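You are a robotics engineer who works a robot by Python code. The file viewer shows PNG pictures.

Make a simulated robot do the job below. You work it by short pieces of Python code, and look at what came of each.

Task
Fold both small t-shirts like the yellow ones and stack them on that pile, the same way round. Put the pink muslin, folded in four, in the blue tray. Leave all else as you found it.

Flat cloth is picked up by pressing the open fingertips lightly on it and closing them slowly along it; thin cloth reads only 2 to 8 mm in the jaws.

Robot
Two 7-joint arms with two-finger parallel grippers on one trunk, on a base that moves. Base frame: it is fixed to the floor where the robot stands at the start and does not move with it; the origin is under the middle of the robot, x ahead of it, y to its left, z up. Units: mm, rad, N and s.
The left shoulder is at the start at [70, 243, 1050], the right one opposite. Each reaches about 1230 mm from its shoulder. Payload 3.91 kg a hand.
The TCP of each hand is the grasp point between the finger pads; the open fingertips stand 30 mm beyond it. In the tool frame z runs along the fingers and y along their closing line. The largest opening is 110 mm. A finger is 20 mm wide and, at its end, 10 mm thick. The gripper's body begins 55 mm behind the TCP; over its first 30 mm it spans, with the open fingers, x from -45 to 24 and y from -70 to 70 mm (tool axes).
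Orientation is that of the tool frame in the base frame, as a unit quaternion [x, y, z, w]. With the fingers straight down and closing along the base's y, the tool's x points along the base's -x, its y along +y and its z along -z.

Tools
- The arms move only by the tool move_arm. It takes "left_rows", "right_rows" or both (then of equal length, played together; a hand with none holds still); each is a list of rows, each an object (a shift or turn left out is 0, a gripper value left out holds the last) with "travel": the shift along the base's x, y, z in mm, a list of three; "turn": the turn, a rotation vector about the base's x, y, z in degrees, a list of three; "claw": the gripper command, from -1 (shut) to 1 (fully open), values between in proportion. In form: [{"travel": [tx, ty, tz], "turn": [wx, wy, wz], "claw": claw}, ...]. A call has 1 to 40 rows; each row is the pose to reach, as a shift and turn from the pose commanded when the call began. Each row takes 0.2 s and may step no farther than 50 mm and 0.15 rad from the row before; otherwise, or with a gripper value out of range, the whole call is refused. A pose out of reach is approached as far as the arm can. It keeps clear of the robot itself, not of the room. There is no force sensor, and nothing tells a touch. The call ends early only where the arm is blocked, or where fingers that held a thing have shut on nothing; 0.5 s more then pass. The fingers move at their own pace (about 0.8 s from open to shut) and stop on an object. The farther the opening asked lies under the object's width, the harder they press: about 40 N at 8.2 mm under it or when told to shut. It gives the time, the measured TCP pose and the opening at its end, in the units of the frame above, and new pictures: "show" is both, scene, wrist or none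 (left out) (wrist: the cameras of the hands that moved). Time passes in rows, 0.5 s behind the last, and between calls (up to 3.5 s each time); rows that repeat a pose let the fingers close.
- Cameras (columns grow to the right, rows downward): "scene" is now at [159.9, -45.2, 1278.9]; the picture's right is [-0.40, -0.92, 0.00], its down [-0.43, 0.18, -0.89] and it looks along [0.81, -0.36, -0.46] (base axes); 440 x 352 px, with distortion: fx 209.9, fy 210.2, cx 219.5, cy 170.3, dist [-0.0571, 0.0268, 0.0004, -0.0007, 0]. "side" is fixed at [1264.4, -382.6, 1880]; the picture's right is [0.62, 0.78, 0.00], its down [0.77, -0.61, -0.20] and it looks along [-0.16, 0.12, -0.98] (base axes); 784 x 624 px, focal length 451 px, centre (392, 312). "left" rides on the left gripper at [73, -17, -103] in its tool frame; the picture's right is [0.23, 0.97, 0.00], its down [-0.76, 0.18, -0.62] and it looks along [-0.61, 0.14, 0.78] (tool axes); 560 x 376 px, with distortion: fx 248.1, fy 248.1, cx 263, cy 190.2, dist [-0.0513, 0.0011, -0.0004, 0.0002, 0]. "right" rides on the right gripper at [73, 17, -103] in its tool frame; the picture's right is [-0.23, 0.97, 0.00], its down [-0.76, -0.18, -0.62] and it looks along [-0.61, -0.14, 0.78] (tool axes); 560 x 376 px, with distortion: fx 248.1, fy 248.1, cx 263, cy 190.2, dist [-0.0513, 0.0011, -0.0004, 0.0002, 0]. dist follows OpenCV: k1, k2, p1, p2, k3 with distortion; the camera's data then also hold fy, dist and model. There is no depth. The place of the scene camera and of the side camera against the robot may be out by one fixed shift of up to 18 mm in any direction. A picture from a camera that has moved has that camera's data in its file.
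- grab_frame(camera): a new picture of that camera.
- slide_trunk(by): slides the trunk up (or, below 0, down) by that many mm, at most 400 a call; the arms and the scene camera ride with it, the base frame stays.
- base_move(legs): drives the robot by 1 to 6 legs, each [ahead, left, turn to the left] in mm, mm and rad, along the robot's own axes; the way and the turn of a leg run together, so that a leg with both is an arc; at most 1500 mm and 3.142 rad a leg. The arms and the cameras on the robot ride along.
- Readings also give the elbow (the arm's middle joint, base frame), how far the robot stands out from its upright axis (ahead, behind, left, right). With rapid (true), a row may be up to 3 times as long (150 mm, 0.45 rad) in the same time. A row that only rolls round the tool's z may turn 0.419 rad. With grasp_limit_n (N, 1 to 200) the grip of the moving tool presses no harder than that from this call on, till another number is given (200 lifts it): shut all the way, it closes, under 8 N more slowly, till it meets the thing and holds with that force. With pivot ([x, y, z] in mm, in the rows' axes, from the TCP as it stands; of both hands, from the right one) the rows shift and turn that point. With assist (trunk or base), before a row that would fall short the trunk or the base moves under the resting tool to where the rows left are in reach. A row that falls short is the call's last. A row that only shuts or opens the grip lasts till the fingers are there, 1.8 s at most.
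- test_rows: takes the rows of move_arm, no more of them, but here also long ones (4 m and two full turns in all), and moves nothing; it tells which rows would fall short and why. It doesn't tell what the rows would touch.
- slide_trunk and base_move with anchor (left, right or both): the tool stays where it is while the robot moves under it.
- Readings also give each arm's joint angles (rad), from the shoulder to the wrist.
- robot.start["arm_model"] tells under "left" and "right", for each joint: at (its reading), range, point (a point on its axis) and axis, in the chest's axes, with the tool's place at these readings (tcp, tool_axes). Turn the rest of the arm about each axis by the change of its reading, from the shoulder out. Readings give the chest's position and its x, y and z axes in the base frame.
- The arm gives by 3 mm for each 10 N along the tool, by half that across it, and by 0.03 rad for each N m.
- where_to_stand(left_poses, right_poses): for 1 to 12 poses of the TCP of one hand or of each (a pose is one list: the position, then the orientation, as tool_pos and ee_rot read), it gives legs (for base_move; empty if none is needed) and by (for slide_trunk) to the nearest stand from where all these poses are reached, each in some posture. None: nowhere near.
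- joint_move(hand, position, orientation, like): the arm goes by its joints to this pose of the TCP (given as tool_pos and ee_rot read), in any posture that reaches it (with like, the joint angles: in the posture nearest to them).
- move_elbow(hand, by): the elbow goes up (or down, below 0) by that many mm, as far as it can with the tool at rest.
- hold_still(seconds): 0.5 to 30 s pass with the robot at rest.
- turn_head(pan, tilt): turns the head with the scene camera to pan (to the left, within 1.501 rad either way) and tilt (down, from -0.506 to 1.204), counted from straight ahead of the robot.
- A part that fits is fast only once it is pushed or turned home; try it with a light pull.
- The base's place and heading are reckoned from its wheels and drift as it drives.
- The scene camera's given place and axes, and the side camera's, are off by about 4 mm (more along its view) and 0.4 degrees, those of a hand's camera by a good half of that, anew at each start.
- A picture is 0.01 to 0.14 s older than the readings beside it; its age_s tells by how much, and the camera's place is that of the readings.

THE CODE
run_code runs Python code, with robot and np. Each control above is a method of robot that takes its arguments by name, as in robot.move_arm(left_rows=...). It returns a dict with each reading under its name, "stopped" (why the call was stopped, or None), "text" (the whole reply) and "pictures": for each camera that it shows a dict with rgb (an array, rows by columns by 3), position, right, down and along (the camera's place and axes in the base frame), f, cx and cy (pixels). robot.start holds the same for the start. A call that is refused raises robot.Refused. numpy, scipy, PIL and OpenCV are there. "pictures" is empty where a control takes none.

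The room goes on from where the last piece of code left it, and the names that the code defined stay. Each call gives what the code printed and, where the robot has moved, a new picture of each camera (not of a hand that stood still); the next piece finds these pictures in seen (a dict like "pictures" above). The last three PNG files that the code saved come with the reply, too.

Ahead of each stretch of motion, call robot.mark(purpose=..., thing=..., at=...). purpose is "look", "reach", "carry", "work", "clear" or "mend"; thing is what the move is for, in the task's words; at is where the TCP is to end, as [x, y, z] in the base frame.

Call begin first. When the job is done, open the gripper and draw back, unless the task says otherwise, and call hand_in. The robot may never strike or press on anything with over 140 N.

Request:
begin()

```text
The code runs in /workdir/runs/start0.
time_s: 0.0
left_tool_pos: [750.7, 211.5, 990.3]
left_ee_rot: [-0.001, 1.0, 0.001, 0.0]
left_finger_gap: 110.2
left_joint angles: [1.712, 0.831, -1.492, 1.852, 1.707, -1.716, 1.035]
left_elbow: [457.0, 617.0, 1108.0]
right_tool_pos: [541.3, -343.7, 982.1]
right_ee_rot: [0.0, 1.0, 0.001, -0.001]
right_finger_gap: 110.2
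right_joint angles: [1.808, 1.283, -1.536, 2.309, 1.794, -1.716, 1.044]
right_elbow: [253.0, -751.0, 1096.0]
trunk travel left (down, up): [-495.0, 445.0]
robot x, y, heading: [3.0, -2.1, 0.0]
stands out: [810.0, 270.0, 700.0, 830.0]
chest position: [8.6, -1.2, 1049.1]
chest axes: [[1.0, 0.0001, -0.0082], [-0.0001, 1.0, 0.0011], [0.0082, -0.0011, 1.0]]
head pan, tilt: [-0.415, 0.475]
at 0 s; pictures: scene, right, left, side
```

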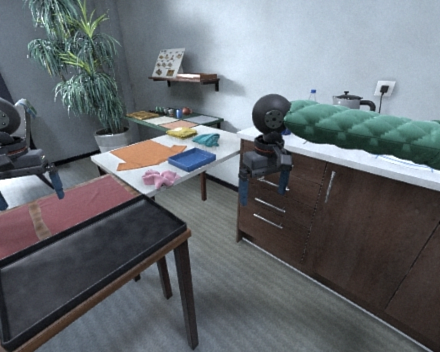

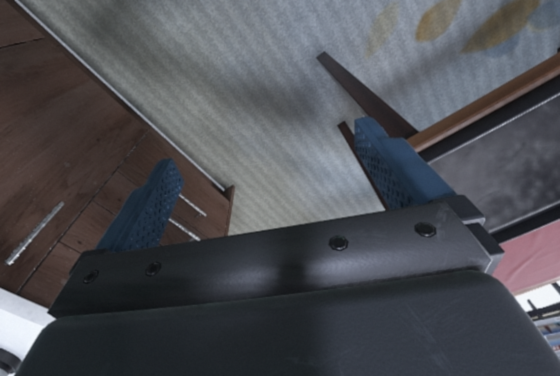

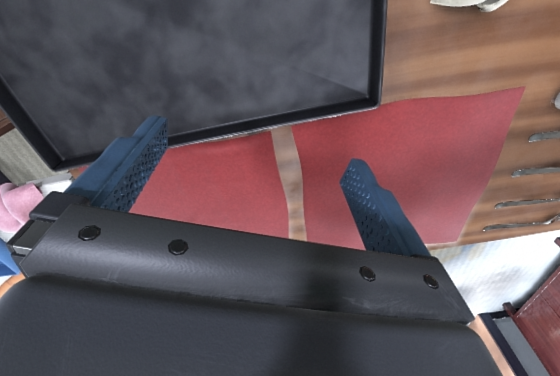

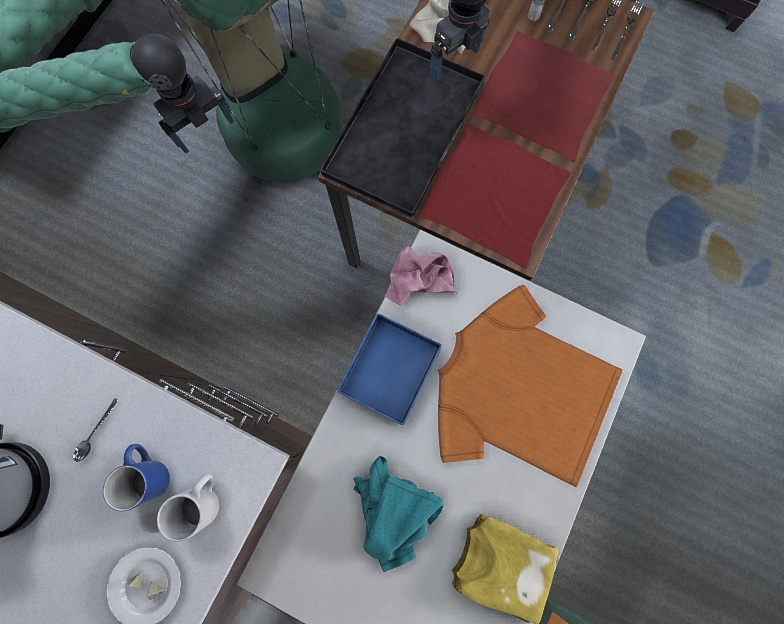

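```python
import os, json
print(os.getcwd(), os.listdir('.'))
print(robot.start.keys())
for k,v in robot.start.items():
    if k not in ('pictures','text'): print(k, v)
for n,p in robot.start['pictures'].items():
    print(n, {k:(v if k!='rgb' else v.shape) for k,v in p.items()})
from PIL import Image
im=Image.fromarray(robot.start['pictures']['side']['rgb'])
im.crop((300,200,700,624)).resize((1200,1272),Image.LANCZOS).save('a.png')
im=Image.fromarray(robot.start['pictures']['scene']['rgb'])
im.resize((1320,1056),Image.LANCZOS).save('b.png')
```

```text
/workdir/runs/start0 ['now.json', '.link', '.new', '.mark', '.shown', 'printed.txt', 'pics']
dict_keys(['stopped', 'text', 'time_s', 'left_tool_pos', 'left_ee_rot', 'left_finger_gap', 'left_joint angles', 'left_elbow', 'right_tool_pos', 'right_ee_rot', 'right_finger_gap', 'right_joint angles', 'right_elbow', 'trunk travel left (down, up)', 'robot x, y, heading', 'stands out', 'chest position', 'chest axes', 'head pan, tilt', 'pictures', 'arm_model'])
stopped None
time_s 0.0
left_tool_pos [750.7, 211.5, 990.3]
left_ee_rot [-0.001, 1.0, 0.001, 0.0]
left_finger_gap 110.2
left_joint angles [1.712, 0.831, -1.492, 1.852, 1.707, -1.716, 1.035]
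left_elbow [457.0, 617.0, 1108.0]
right_tool_pos [541.3, -343.7, 982.1]
right_ee_rot [0.0, 1.0, 0.001, -0.001]
right_finger_gap 110.2
right_joint angles [1.808, 1.283, -1.536, 2.309, 1.794, -1.716, 1.044]
right_elbow [253.0, -751.0, 1096.0]
trunk travel left (down, up) [-495.0, 445.0]
robot x, y, heading [3.0, -2.1, 0.0]
stands out [810.0, 270.0, 700.0, 830.0]
chest position [8.6, -1.2, 1049.1]
chest axes [[1.0, 0.0001, -0.0082], [-0.0001, 1.0, 0.0011], [0.0082, -0.0011, 1.0]]
head pan, tilt [-0.415, 0.475]
arm_model {'left': {'at': [1.71147, 0.83147, -1.49191, 1.8511, 1.70641, -1.71618, 1.03446], 'range': [[-1.15192, 2.96706], [-0.40143, 2.56563], [-2.56563, 2.56563], [0.03491, 2.51327], [-2.86234, 2.86234], [-2.00713, 2.00713], [-3.00197, 3.00197]], 'point': [[61.4, 157.1, 1.1], [61.4, 243.7, 1.0], [169.5, 363.6, 17.1], [448.3, 618.4, 61.6], [560.0, 502.2, 91.5], [731.3, 213.7, 143.5], [732.2, 213.7, 88.6]], 'axis': [[0.0, -1.0, 0.0011], [-0.1484, 0.0011, 0.9889], [-0.6663, -0.739, -0.0992], [0.2055, -0.0542, -0.9771], [-0.5044, 0.8497, -0.1533], [-0.8587, -0.5123, -0.0139], [-0.0163, 0.0001, 0.9999]], 'slides': [False, False, False, False, False, False, False], 'tcp': [734.4, 213.7, -46.4], 'tool_axes': [[-0.9999, -0.0015, -0.0163], [-0.0015, 1.0, -0.0002], [0.0163, -0.0001, -0.9999]]}, 'right': {'at': [1.80868, 1.28317, -1.53519, 2.30994, 1.79367, -1.71479, 1.04371], 'range': [[-1.15192, 2.96706], [-0.40143, 2.56563], [-2.56563, 2.56563], [0.03491, 2.51327], [-2.86234, 2.86234], [-2.00713, 2.00713], [-3.00197, 3.00197]], 'point': [[61.4, -154.7, 1.4], [61.4, -241.3, 1.5], [106.0, -396.9, 12.9], [244.3, -749.3, 49.4], [354.0, -631.9, 82.1], [522.1, -341.4, 133.1], [523.0, -341.5, 78.2]], 'axis': [[0.0, -1.0, 0.0011], [0.2436, -0.0011, -0.9699], [0.2751, -0.9589, 0.0702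], [-0.2765, -0.009, 0.961], [0.4952, 0.8556, 0.1505], [0.8643, -0.5027, 0.0139], [0.0155, -0.0009, -0.9999]], 'slides': [False, False, False, False, False, False, False], 'tcp': [525.1, -341.6, -56.8], 'tool_axes': [[-0.9999, -0.0003, -0.0155], [-0.0003, 1.0, -0.0009], [0.0155, -0.0009, -0.9999]]}}
scene {'position': array([ 159.9,  -45.2, 1278.9]), 'right': array([-0.4029, -0.9152,  0.0023]), 'down': array([-0.4252,  0.185 , -0.886 ]), 'along': array([ 0.8105, -0.358 , -0.4637]), 'f': 209.9, 'cx': 219.5, 'cy': 170.3, 'fy': 210.2, 'dist': array([-0.0571,  0.0268,  0.0004, -0.0007,  0.    ]), 'model': 'radial', 'age_s': 0.042, 'rgb': (352, 440, 3)}
right {'position': array([ 468.3, -327.5, 1084.4]), 'right': array([0.2261, 0.9741, 0.0013]), 'down': array([ 0.7624, -0.1778,  0.6221]), 'along': array([ 0.6061, -0.1397, -0.7829]), 'f': 248.1, 'cx': 263.0, 'cy': 190.2, 'fy': 248.1, 'dist': array([-0.0513,  0.0011, -0.0004,  0.0002,  0.    ]), 'model': 'radial', 'age_s': 0.02, 'rgb': (376, 560, 3)}
left {'position': array([ 678.3,  193.9, 1093.1]), 'right': array([-0.2293,  0.9734,  0.0023]), 'down': array([0.7613, 0.1779, 0.6235]), 'along': array([ 0.6065,  0.1447, -0.7818]), 'f': 248.1, 'cx': 263.0, 'cy': 190.2, 'fy': 248.1, 'dist': array([-0.0513,  0.0011, -0.0004,  0.0002,  0.    ]), 'model': 'radial', 'age_s': 0.032, 'rgb': (376, 560, 3)}
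side {'position': array([1264.4, -382.6, 1880. ]), 'right': array([0.6225, 0.7826, 0.    ]), 'down': array([ 0.7669, -0.6101, -0.199 ]), 'along': array([-0.1557,  0.1239, -0.98  ]), 'f': 450.6, 'cx': 392.0, 'cy': 312.0, 'age_s': 0.027, 'rgb': (624, 784, 3)}
at 0 s; pictures: a.png, b.png
```

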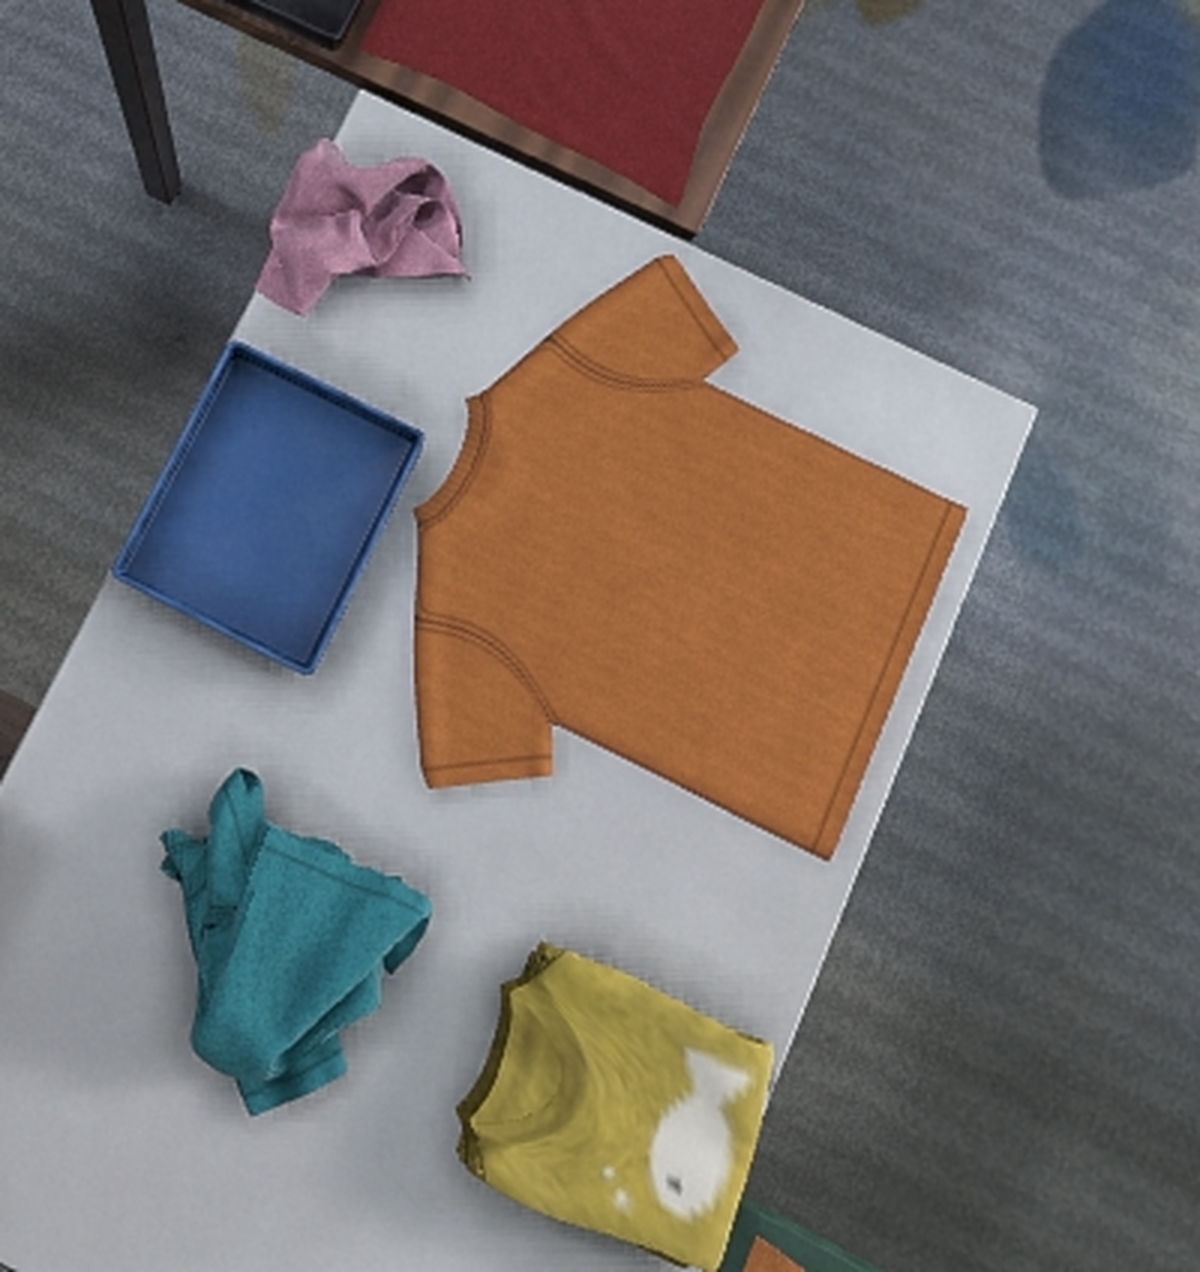

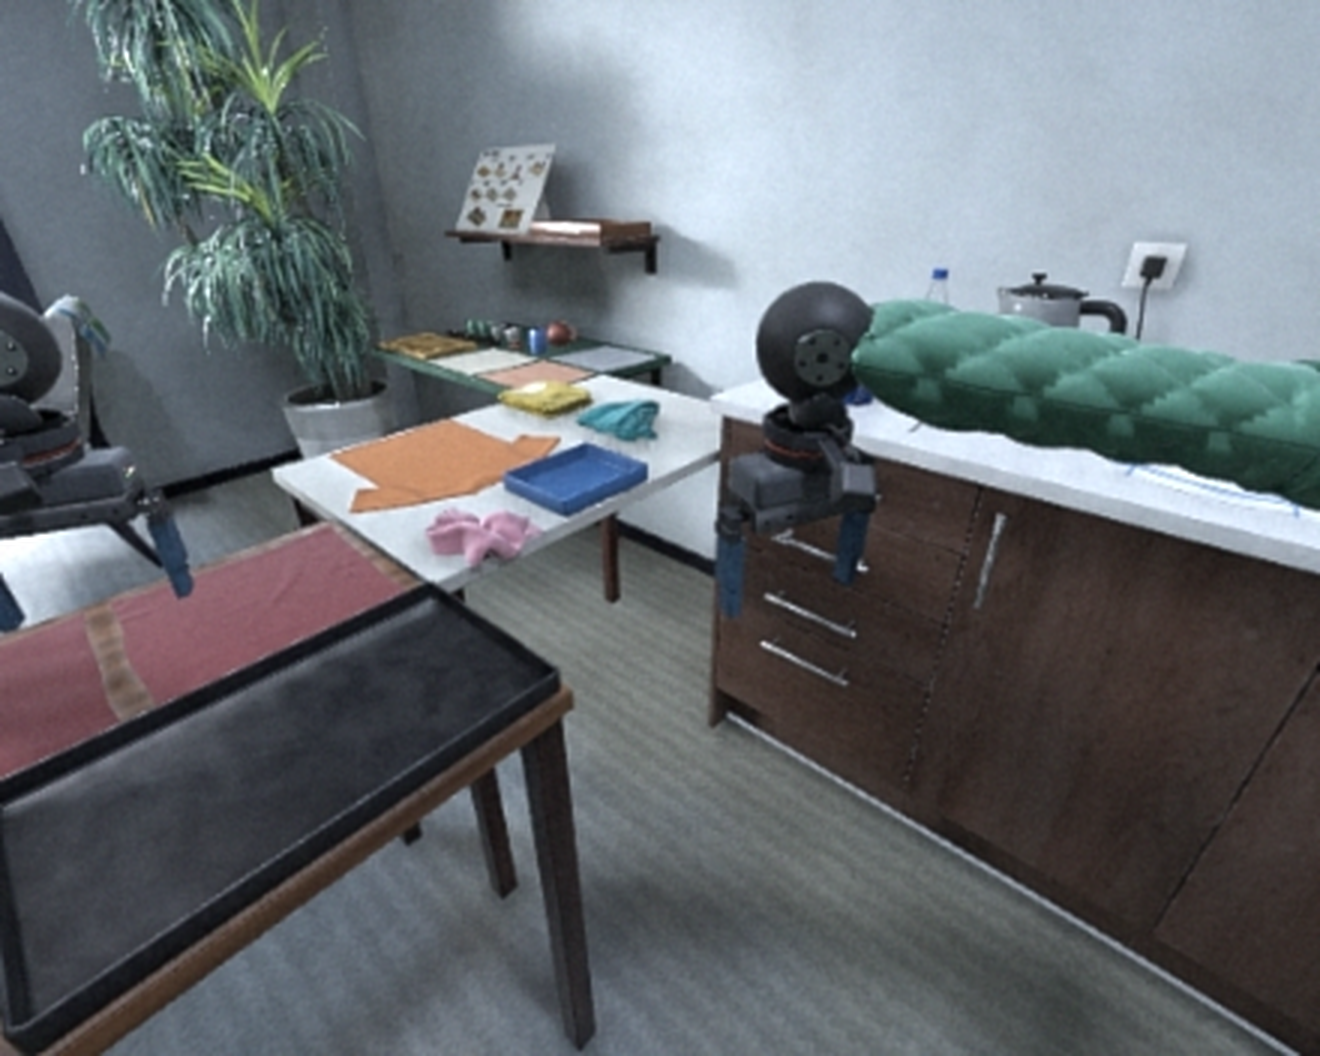

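```python
import cv2
from PIL import Image, ImageDraw
def ray(p,u,v):
    f=p['f']; fy=p.get('fy',f)
    if p.get('dist') is not None:
        K=np.array([[f,0,p['cx']],[0,fy,p['cy']],[0,0,1.]])
        x,y=cv2.undistortPoints(np.array([[[u,v]]],float),K,np.array(p['dist'],float))[0,0]
    else:
        x,y=(u-p['cx'])/f,(v-p['cy'])/fy
    d=x*np.array(p['right'])+y*np.array(p['down'])+np.array(p['along'])
    return np.array(p['position'],float), d/np.linalg.norm(d)
def onz(p,u,v,z):
    o,d=ray(p,u,v); return o+d*(z-o[2])/d[2]
def tri(*obs):
    A=np.zeros((3,3)); b=np.zeros(3); R=[]
    for p,u,v in obs:
        o,d=ray(p,u,v); M=np.eye(3)-np.outer(d,d); A+=M; b+=M@o; R.append((o,M))
    X=np.linalg.solve(A,b)
    return X,[round(float(np.linalg.norm(M@(X-o))),1) for o,M in R]
def proj(p,X):
    X=np.atleast_2d(np.array(X,float))-np.array(p['position'])
    z=X@np.array(p['along']); x=X@np.array(p['right'])/z; y=X@np.array(p['down'])/z
    if p.get('dist') is not None:
        k1,k2,p1,p2,k3=p['dist']; r2=x*x+y*y; s=1+k1*r2+k2*r2**2+k3*r2**3
        x,y=x*s+2*p1*x*y+p2*(r2+2*x*x), y*s+p1*(r2+2*y*y)+2*p2*x*y
    return np.stack([p['f']*x+p['cx'],p.get('fy',p['f'])*y+p['cy']],1), z
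S0=robot.start['pictures']
sd,sc=S0['side'],S0['scene']
def b3(u,v): return ((u+.5)/3-.5,(v+.5)/3-.5)
def a3(u,v): return (300+(u+.5)/3-.5,200+(v+.5)/3-.5)
pairs={'tablecorner':((1037,408),(273,472)),'tray1':((235,343),(567,493)),'tray2':((423,435),(504,476)),'tray3':((312,675),(588,445)),'tray4':((113,573),(648,466)),
'sleeve':((670,254),(351,512)),'sleeveb':((739,349),(358,490)),'hem1':((966,508),(329,455)),'hem2':((830,860),(446,420)),'sl2':((428,787),(560,437))}
for k,(a,b) in pairs.items():
    print(k, *[np.round(x,0) for x in tri((sd,*a3(*a)),(sc,*b3(*b)))])
print('wood table', tri((sd,319,177),(sc,*b3(572,690))))
print('counter', tri((sd,289,455),(sc,*b3(711,398))))
```

```text
tablecorner [1527.  211.  769.] [3. 3.]
tray1 [1079. -281.  824.] [3. 3.]
tray2 [1229. -206.  806.] [1. 1.]
tray3 [1318. -394.  804.] [3. 3.]
tray4 [1162. -464.  808.] [0. 0.]
sleeve [1240.   58.  782.] [1. 1.]
sleeveb [1336.   47.  780.] [2. 2.]
hem1 [1547.  103.  779.] [2. 2.]
hem2 [1680. -160.  774.] [5. 5.]
sl2 [1442. -373.  781.] [1. 1.]
wood table (array([ 682.08448817, -168.41746171,  778.47314076]), [1.2, 1.2])
counter (array([1212.36200512, -617.17772944,  905.37832595]), [2.4, 2.4])
at 0 s; pictures: none, as the robot has not moved
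```

```python
def topmap(p,z,x0,x1,y0,y1,s=1.0,grid=100,name=None,ang=0,org=(0,0)):
    # picture: up = +x', left=+y'
    W=int((y1-y0)*s); H=int((x1-x0)*s)
    uu,vv=np.meshgrid(np.arange(W),np.arange(H))
    xs=x1-vv/s; ys=y1-uu/s
    c,sn=np.cos(ang),np.sin(ang)
    P=np.stack([org[0]+c*xs-sn*ys,org[1]+sn*xs+c*ys,np.full(xs.shape,z)],-1).reshape(-1,3)
    uv,d=proj(p,P); uv[d<=10]=-100
    Xr=P-np.array(p['position']); 
    bad=(d/np.linalg.norm(Xr,axis=1))<0.5
    uv[bad]=-100
    m=cv2.remap(np.ascontiguousarray(p['rgb']),uv[:,0].reshape(H,W).astype(np.float32),uv[:,1].reshape(H,W).astype(np.float32),cv2.INTER_CUBIC)
    im=Image.fromarray(m); 
    if grid:
        dr=ImageDraw.Draw(im,'RGBA')
        for x in range(int(np.ceil(x0/grid))*grid,int(x1)+1,grid):
            dr.line([(0,(x1-x)*s),(W,(x1-x)*s)],fill=(255,255,255,70)); dr.text((2,(x1-x)*s-11),str(x),fill=(255,255,0,255))
        for y in range(int(np.ceil(y0/grid))*grid,int(y1)+1,grid):
            dr.line([((y1-y)*s,0),((y1-y)*s,H)],fill=(255,255,255,70)); dr.text(((y1-y)*s+2,2),str(y),fill=(255,255,0,255))
    if name: im.save(name)
    return im
topmap(sd,775,0,2400,-1500,1100,0.5,200,'a.png')
topmap(sd,0,-800,3000,-1800,2000,0.33,200,'b.png')
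```

```text
at 0 s; pictures: a.png, b.png
```

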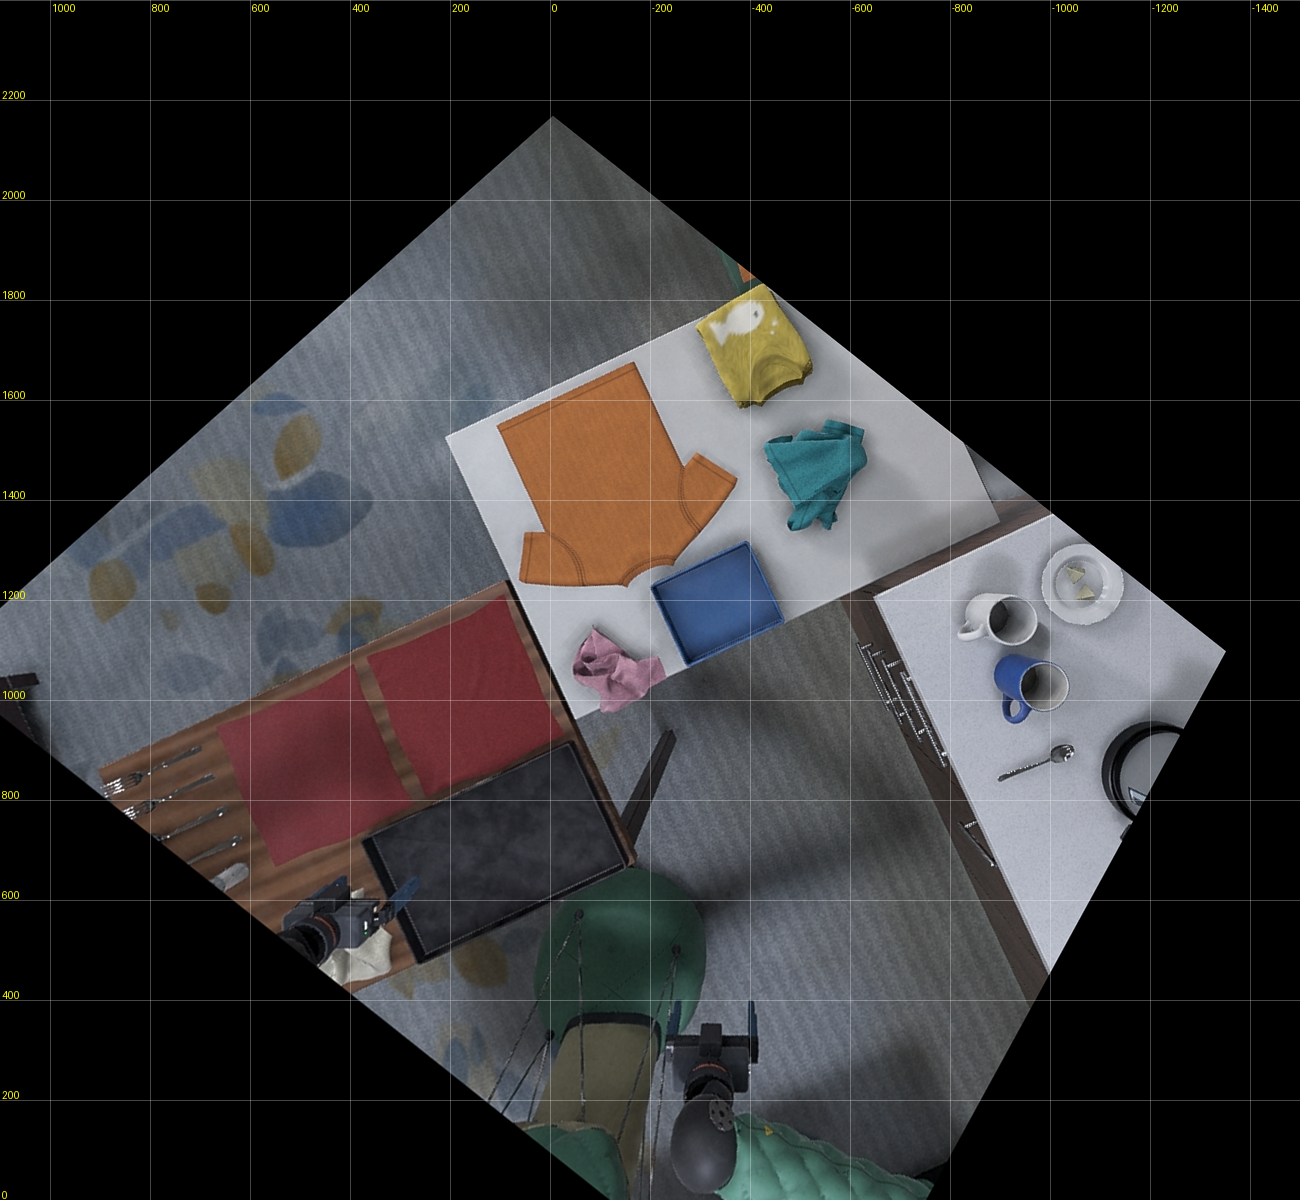

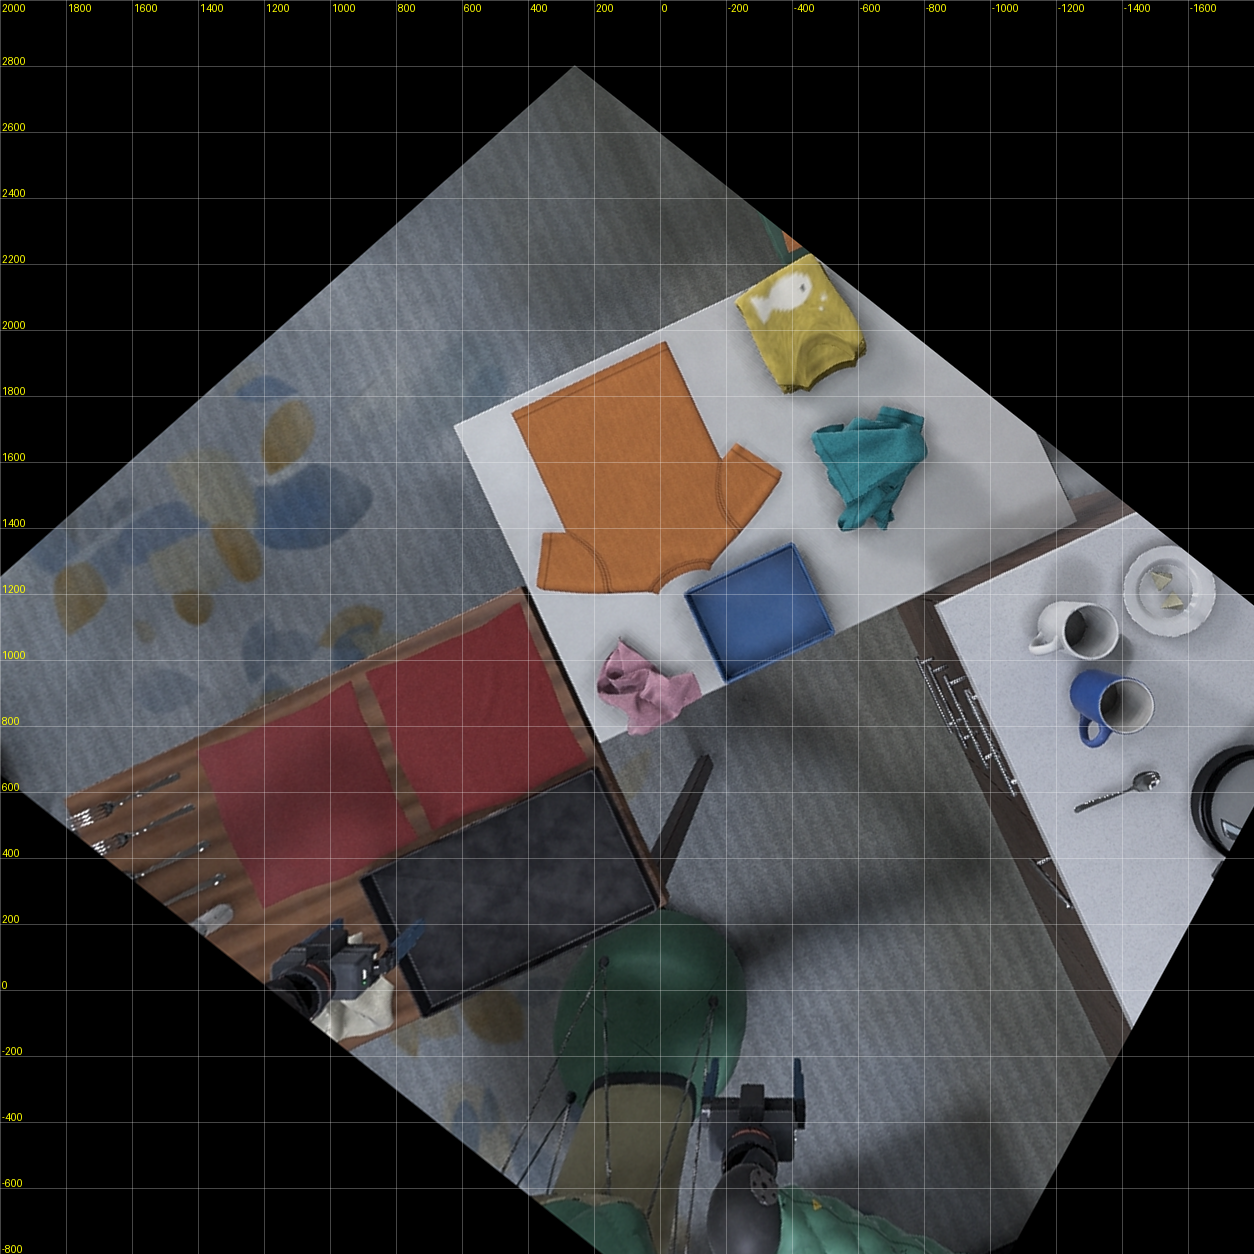

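```python
TH=np.radians(25.0)
def toT(P):
    P=np.array(P,float); c,s=np.cos(TH),np.sin(TH); Q=P.copy(); Q[...,0]=c*P[...,0]+s*P[...,1]; Q[...,1]=-s*P[...,0]+c*P[...,1]; return Q
def toB(P):
    P=np.array(P,float); c,s=np.cos(TH),np.sin(TH); Q=P.copy(); Q[...,0]=c*P[...,0]-s*P[...,1]; Q[...,1]=s*P[...,0]+c*P[...,1]; return Q
# average several side frames for less grain
fr=[robot.grab_frame(camera='side') for i in range(6)]
print(fr[0].keys())
sdA=dict(fr[0]['pictures']['side']); sdA['rgb']=np.mean([f['pictures']['side']['rgb'] for f in fr],0).round().astype(np.uint8)
topmap(sdA,777,780,1540,-1420,-400,1.3,50,'a.png',TH)
topmap(sdA,815,1200,1520,-1260,-940,3.5,50,'b.png',TH)
im=Image.fromarray(sdA['rgb']); im.crop((0,0,440,480)).resize((1320,1440),Image.LANCZOS).save('c.png')
```

```text
dict_keys(['stopped', 'text', 'taken', 'pictures'])
at 0 s; pictures: a.png, b.png, c.png
```

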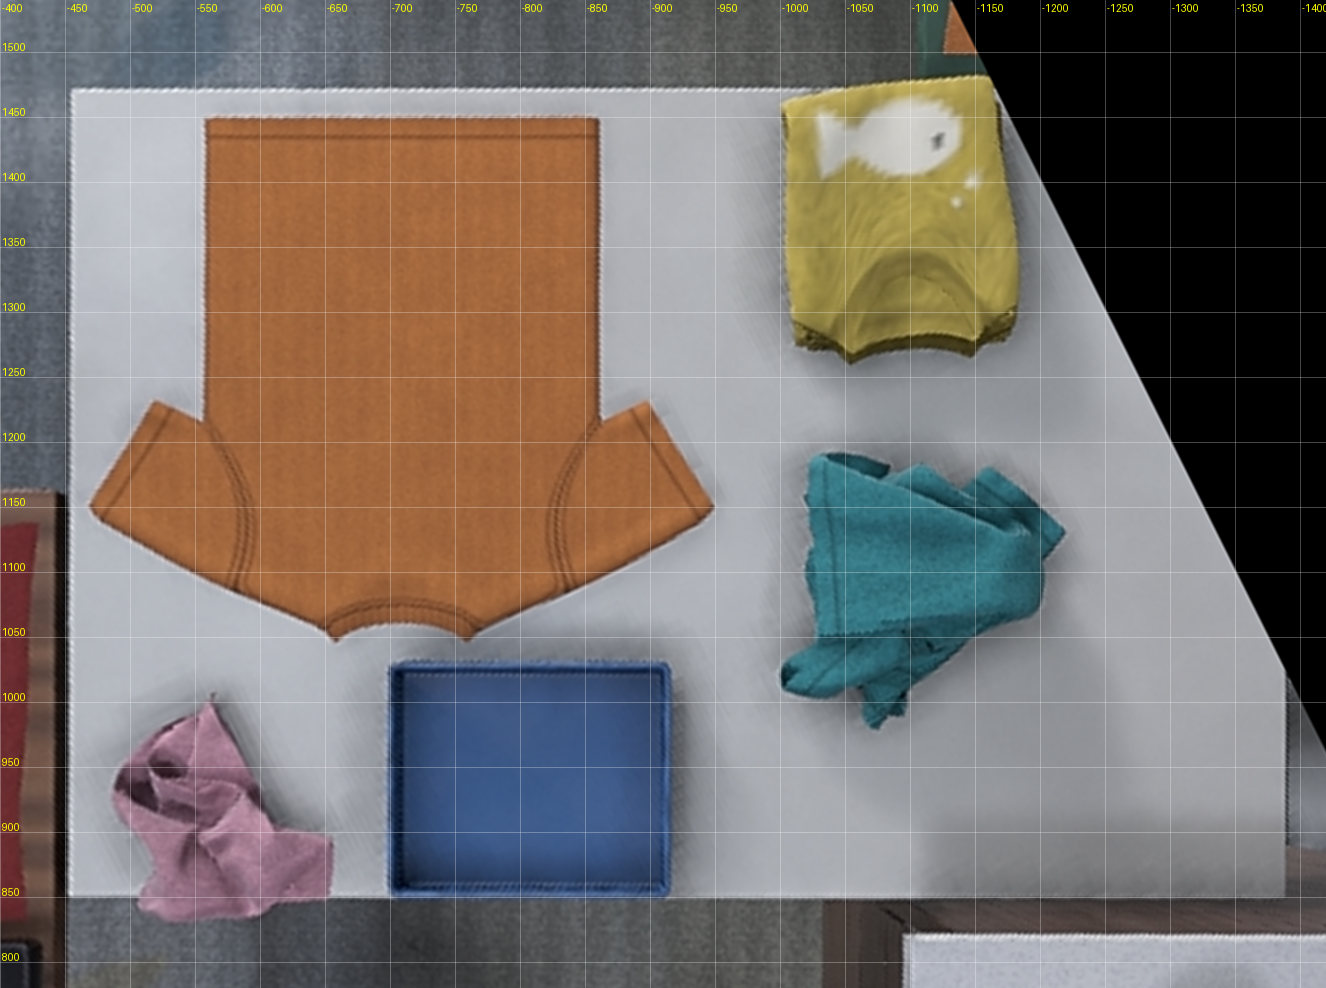

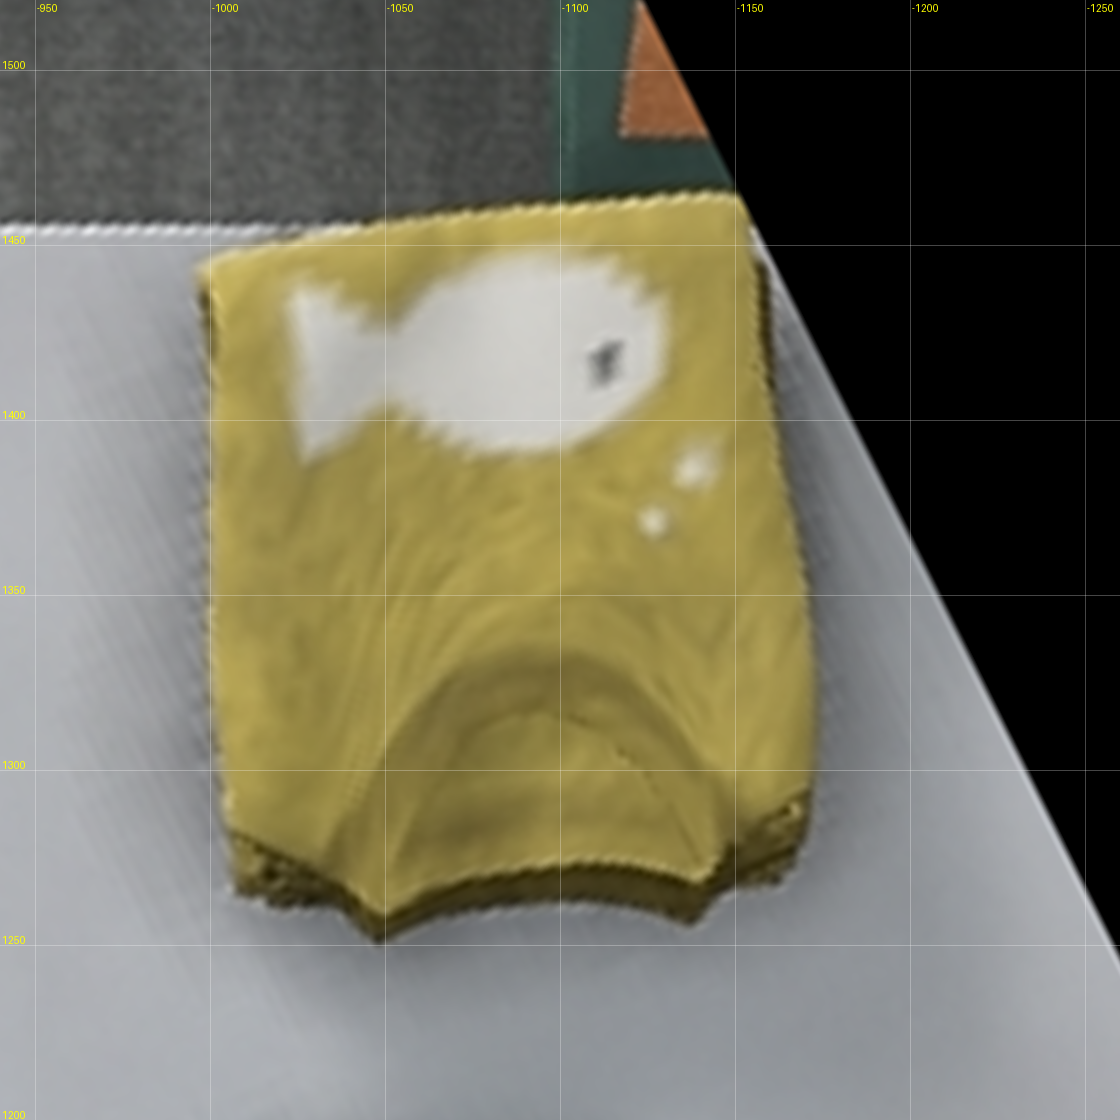

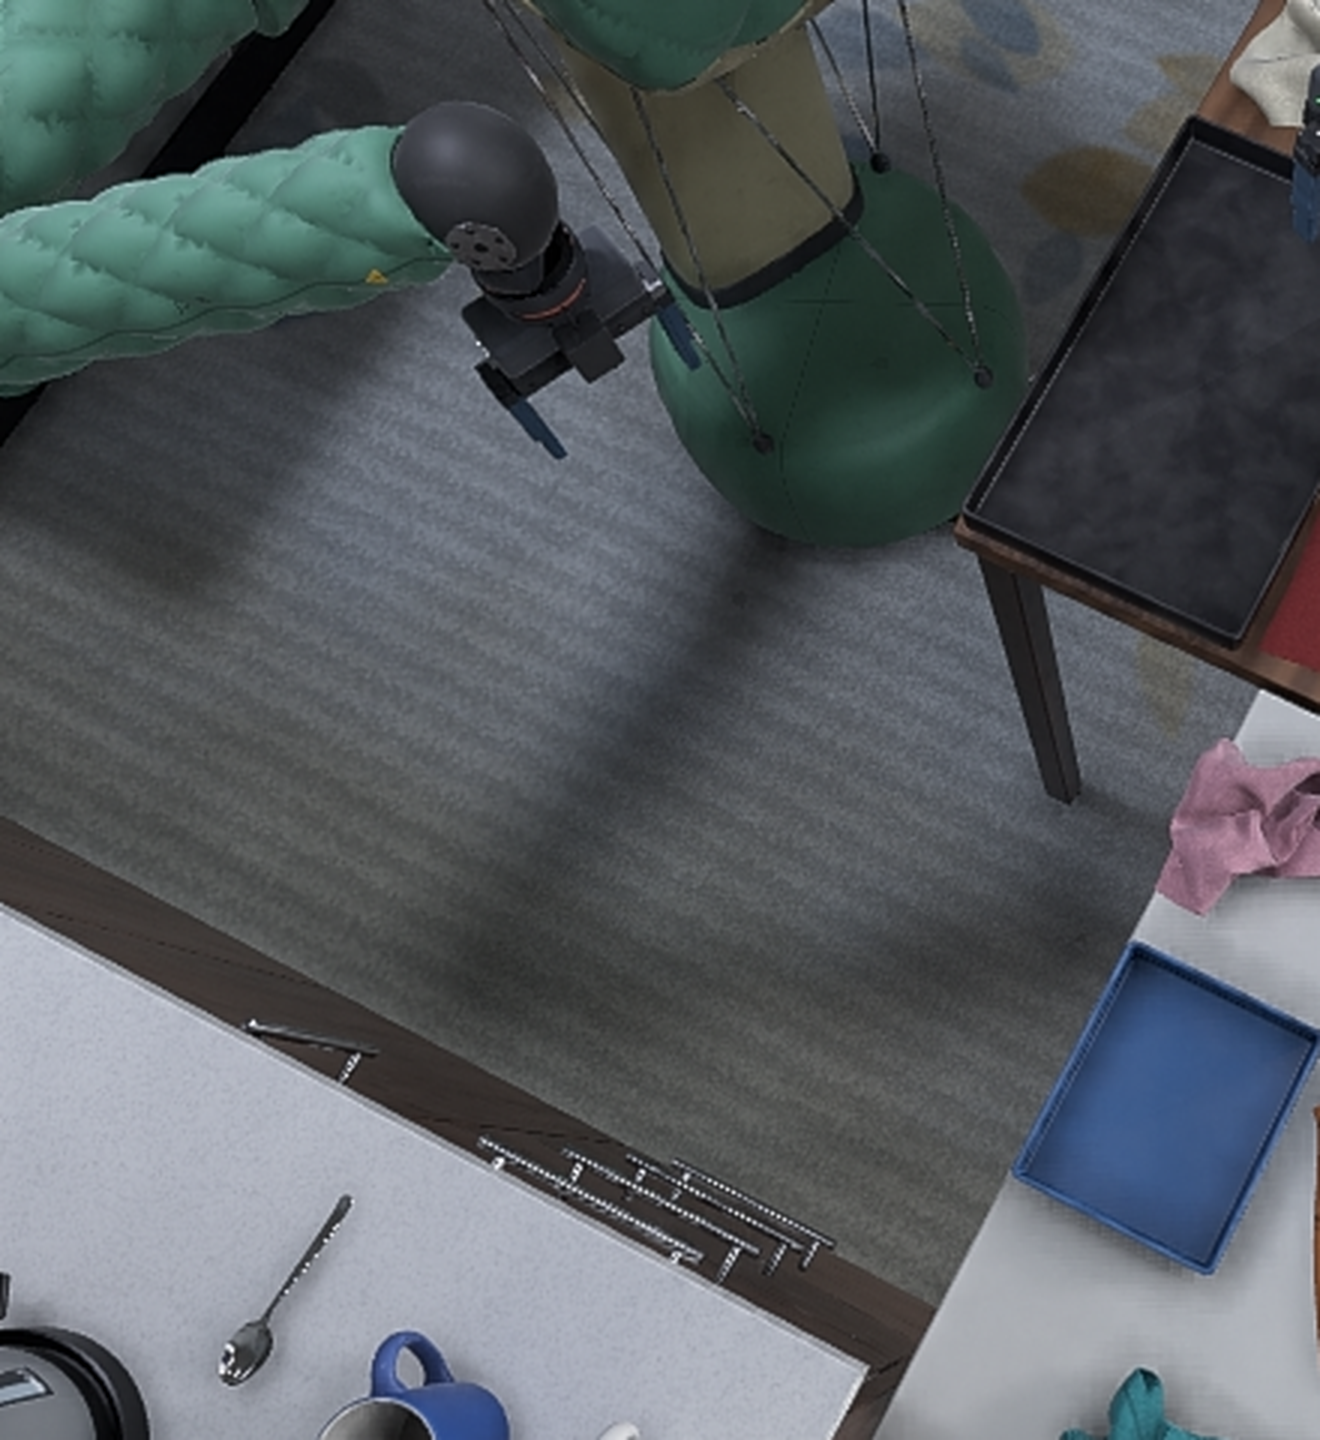

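```python
def c3(u,v): return ((u+.5)/3-.5,(v+.5)/3-.5)
print('leg bottom', [toT(onz(sd,*c3(*q),0)).round() for q in [(1047,795),(1070,805),(1082,790)]])
print('leg tri', toT(tri((sd,*c3(1070,805)),(sc,*b3(583,1048)))[0]).round())
print('counter floor line', [toT(onz(sd,*c3(*q),0)).round() for q in [(0,815),(500,1075),(930,1305)]])
print('counter floor line z100', [toT(onz(sd,*c3(*q),100)).round() for q in [(0,815),(500,1075),(930,1305)]])
print('counter top', [toT(onz(sd,*c3(*q),905)).round() for q in [(0,903),(868,1366)]])
for a,b in [((835,1245),(762,644)),((673,1162),(848,682)),((803,1250),(765,596)),((627,1157),(856,634)),((247,1025),(1000,515)),((377,1053),(978,607))]:
    X,e=tri((sd,*c3(*a)),(sc,*b3(*b))); print('handle',toT(X).round(),e)
# base outline
for z in (50,150,250): print(z,[onz(sd,*c3(*q),z).round() for q in [(652,350),(720,490),(850,547),(1028,350),(980,220)]])
# kettle, bottle
for yy in (-1250,-1350,-1450,-1550):
    out=[]
    for q in [(1040,273),(940,268),(1150,265)]:
        o,d=ray(sc,*b3(*q)); o=toT(o); d=toT(d); out.append((o+d*(yy-o[1])/d[1]).round())
    print(yy,out)
print('kettle side',toT(onz(sd,-5,490,1050)).round(), 'mugs',toT(onz(sd,125,490,1000)).round(),toT(onz(sd,180,520,1000)).round())
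print('wood table top', [toT(onz(sd,*q,778)).round() for q in [(319,177),(534,279),(654,12)]])
```

```text
leg bottom [array([ 552., -436.,    0.]), array([ 588., -434.,    0.]), array([ 594., -406.,    0.])]
leg tri [ 572. -416.  -75.]
counter floor line [array([ -789., -1138.,     0.]), array([   59., -1135.,     0.]), array([  742., -1140.,     0.])]
counter floor line z100 [array([ -695., -1124.,   100.]), array([  108., -1121.,   100.]), array([  755., -1126.,   100.])]
counter top [array([  105., -1069.,   905.]), array([  840., -1070.,   905.])]
handle [  671. -1077.   383.] [1.2, 1.2]
handle [  470. -1079.   392.] [1.3, 1.3]
handle [  673. -1077.   511.] [3.2, 3.2]
handle [  470. -1078.   515.] [0.5, 0.5]
handle [  282. -1074.   843.] [3.2, 3.2]
handle [  279. -1077.   670.] [0.6, 0.6]
50 [array([-232., -209.,   50.]), array([  24., -260.,   50.]), array([ 218., -163.,   50.]), array([123., 237.,  50.]), array([-103.,  315.,   50.])]
150 [array([-150., -218.,  150.]), array([  92., -267.,  150.]), array([ 275., -175.,  150.]), array([185., 203., 150.]), array([-28., 277., 150.])]
250 [array([ -68., -228.,  250.]), array([ 159., -274.,  250.]), array([ 332., -187.,  250.]), array([248., 169., 250.]), array([ 47., 239., 250.])]
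-1250 [array([  349., -1250.,  1167.]), array([  501., -1250.,  1161.]), array([  214., -1250.,  1190.])]
-1350 [array([  369., -1350.,  1158.]), array([  534., -1350.,  1151.]), array([  221., -1350.,  1182.])]
-1450 [array([  388., -1450.,  1148.]), array([  567., -1450.,  1141.]), array([  229., -1450.,  1175.])]
-1550 [array([  408., -1550.,  1138.]), array([  600., -1550.,  1131.]), array([  237., -1550.,  1167.])]
kettle side [  432. -1321.  1050.] mugs [  613. -1241.  1000.] [  731. -1240.  1000.]
wood table top [array([ 548., -440.,  778.]), array([1168., -444.,  778.]), array([1167.,  447.,  778.])]
at 0 s; pictures: none, as the robot has not moved
```

```python
robot.mark(purpose='reach',thing='orange t-shirt (stand before the table)',at=toB([1150,-540,1000]).round().tolist())
r=robot.slide_trunk(by=300)
print(r['text'])
th=TH
V=np.array([[np.sin(th)/th,-(1-np.cos(th))/th],[(1-np.cos(th))/th,np.sin(th)/th]])
d=toB([200,-745,0])[:2]-np.array([3,-2.1])
leg=np.linalg.solve(V,d)
print(leg)
r=robot.base_move(legs=[[float(leg[0]),float(leg[1]),float(th)]])
print(r['text'])
print(toT([*r['robot x, y, heading'][:2],0]))
```

```text
time_s: 4.4
left_tool_pos: [752.0, 211.4, 1289.4]
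left_ee_rot: [-0.001, 1.0, 0.002, -0.001]
left_finger_gap: 110.2
left_joint angles: [1.707, 0.834, -1.491, 1.855, 1.703, -1.716, 1.037]
left_elbow: [457.0, 618.0, 1408.0]
right_tool_pos: [542.0, -343.8, 1281.0]
right_ee_rot: [0.0, 1.0, 0.002, -0.001]
right_finger_gap: 110.2
right_joint angles: [1.794, 1.286, -1.525, 2.316, 1.791, -1.714, 1.047]
right_elbow: [252.0, -751.0, 1395.0]
trunk travel left (down, up): [-795.0, 145.0]
robot x, y, heading: [3.0, -2.1, 0.0]
stands out: [810.0, 270.0, 700.0, 840.0]
chest position: [11.5, -1.6, 1350.9]
chest axes: [[1.0, 0.0001, -0.0085], [-0.0001, 1.0, 0.0012], [0.0085, -0.0012, 1.0]]
head pan, tilt: [-0.415, 0.475]
[ 356.85647118 -686.78822728]
time_s: 9.1
left_tool_pos: [1079.1, -87.0, 1290.3]
left_ee_rot: [-0.216, 0.976, 0.001, 0.0]
left_finger_gap: 110.2
left_joint angles: [1.707, 0.838, -1.489, 1.861, 1.705, -1.716, 1.037]
left_elbow: [641.0, 157.0, 1408.0]
right_tool_pos: [1123.3, -678.8, 1282.9]
right_ee_rot: [-0.216, 0.976, 0.0, -0.001]
right_finger_gap: 110.2
right_joint angles: [1.796, 1.285, -1.524, 2.316, 1.792, -1.716, 1.049]
right_elbow: [1034.0, -1171.0, 1396.0]
trunk travel left (down, up): [-797.0, 143.0]
robot x, y, heading: [489.7, -596.7, 0.434]
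stands out: [810.0, 270.0, 700.0, 830.0]
chest position: [498.6, -592.0, 1350.9]
chest axes: [[0.9071, 0.4208, -0.0079], [-0.4208, 0.9072, 0.0004], [0.0074, 0.003, 1.0]]
head pan, tilt: [-0.415, 0.475]
[ 191.64260653 -747.7500193     0.        ]
at 9 s; pictures: scene, right, left, side
```

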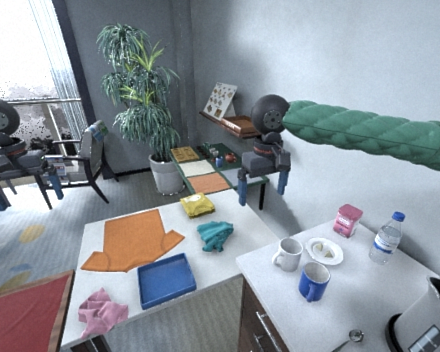

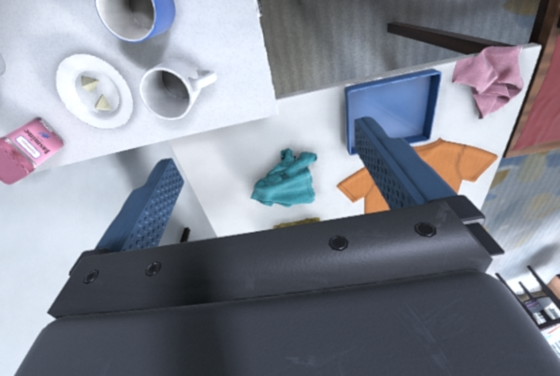

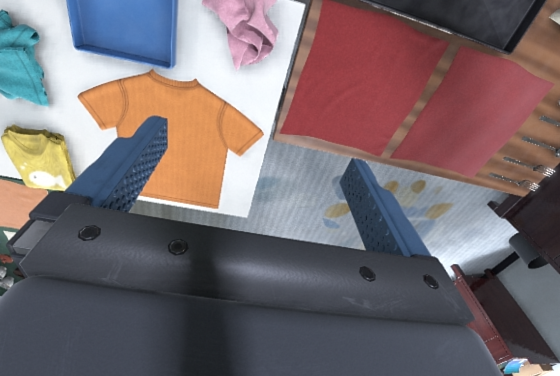

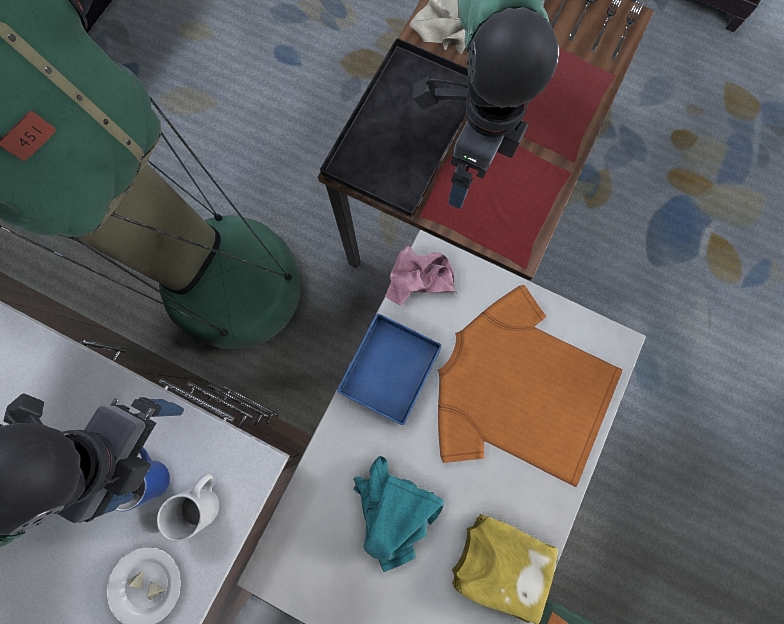

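```python
sd1=seen['side']
for z in (60,120,180): print(z,[toT(onz(sd1,*q,z)).round() for q in [(252,219),(301,285),(203,344),(228,348),(161,300),(295,310)]])
topmap(sd1,100,-200,900,-1300,-300,1.0,50,'a.png',TH)
topmap(seen['left'],777,780,1540,-1420,-400,1.0,50,'b.png',TH)
topmap(seen['right'],777,780,1540,-1420,-400,1.0,50,'c.png',TH)
```

```text
60 [array([  98., -454.,   60.]), array([ 428., -617.,   60.]), array([  191., -1012.,    60.]), array([ 291., -980.,   60.]), array([ -60., -932.,   60.]), array([ 458., -721.,   60.])]
120 [array([ 128., -468.,  120.]), array([ 447., -626.,  120.]), array([  218., -1007.,   120.]), array([ 314., -977.,  120.]), array([ -25., -930.,  120.]), array([ 475., -727.,  120.])]
180 [array([ 157., -482.,  180.]), array([ 465., -634.,  180.]), array([  244., -1003.,   180.]), array([ 336., -974.,  180.]), array([   9., -929.,  180.]), array([ 492., -732.,  180.])]
at 9 s; pictures: a.png, b.png, c.png
```

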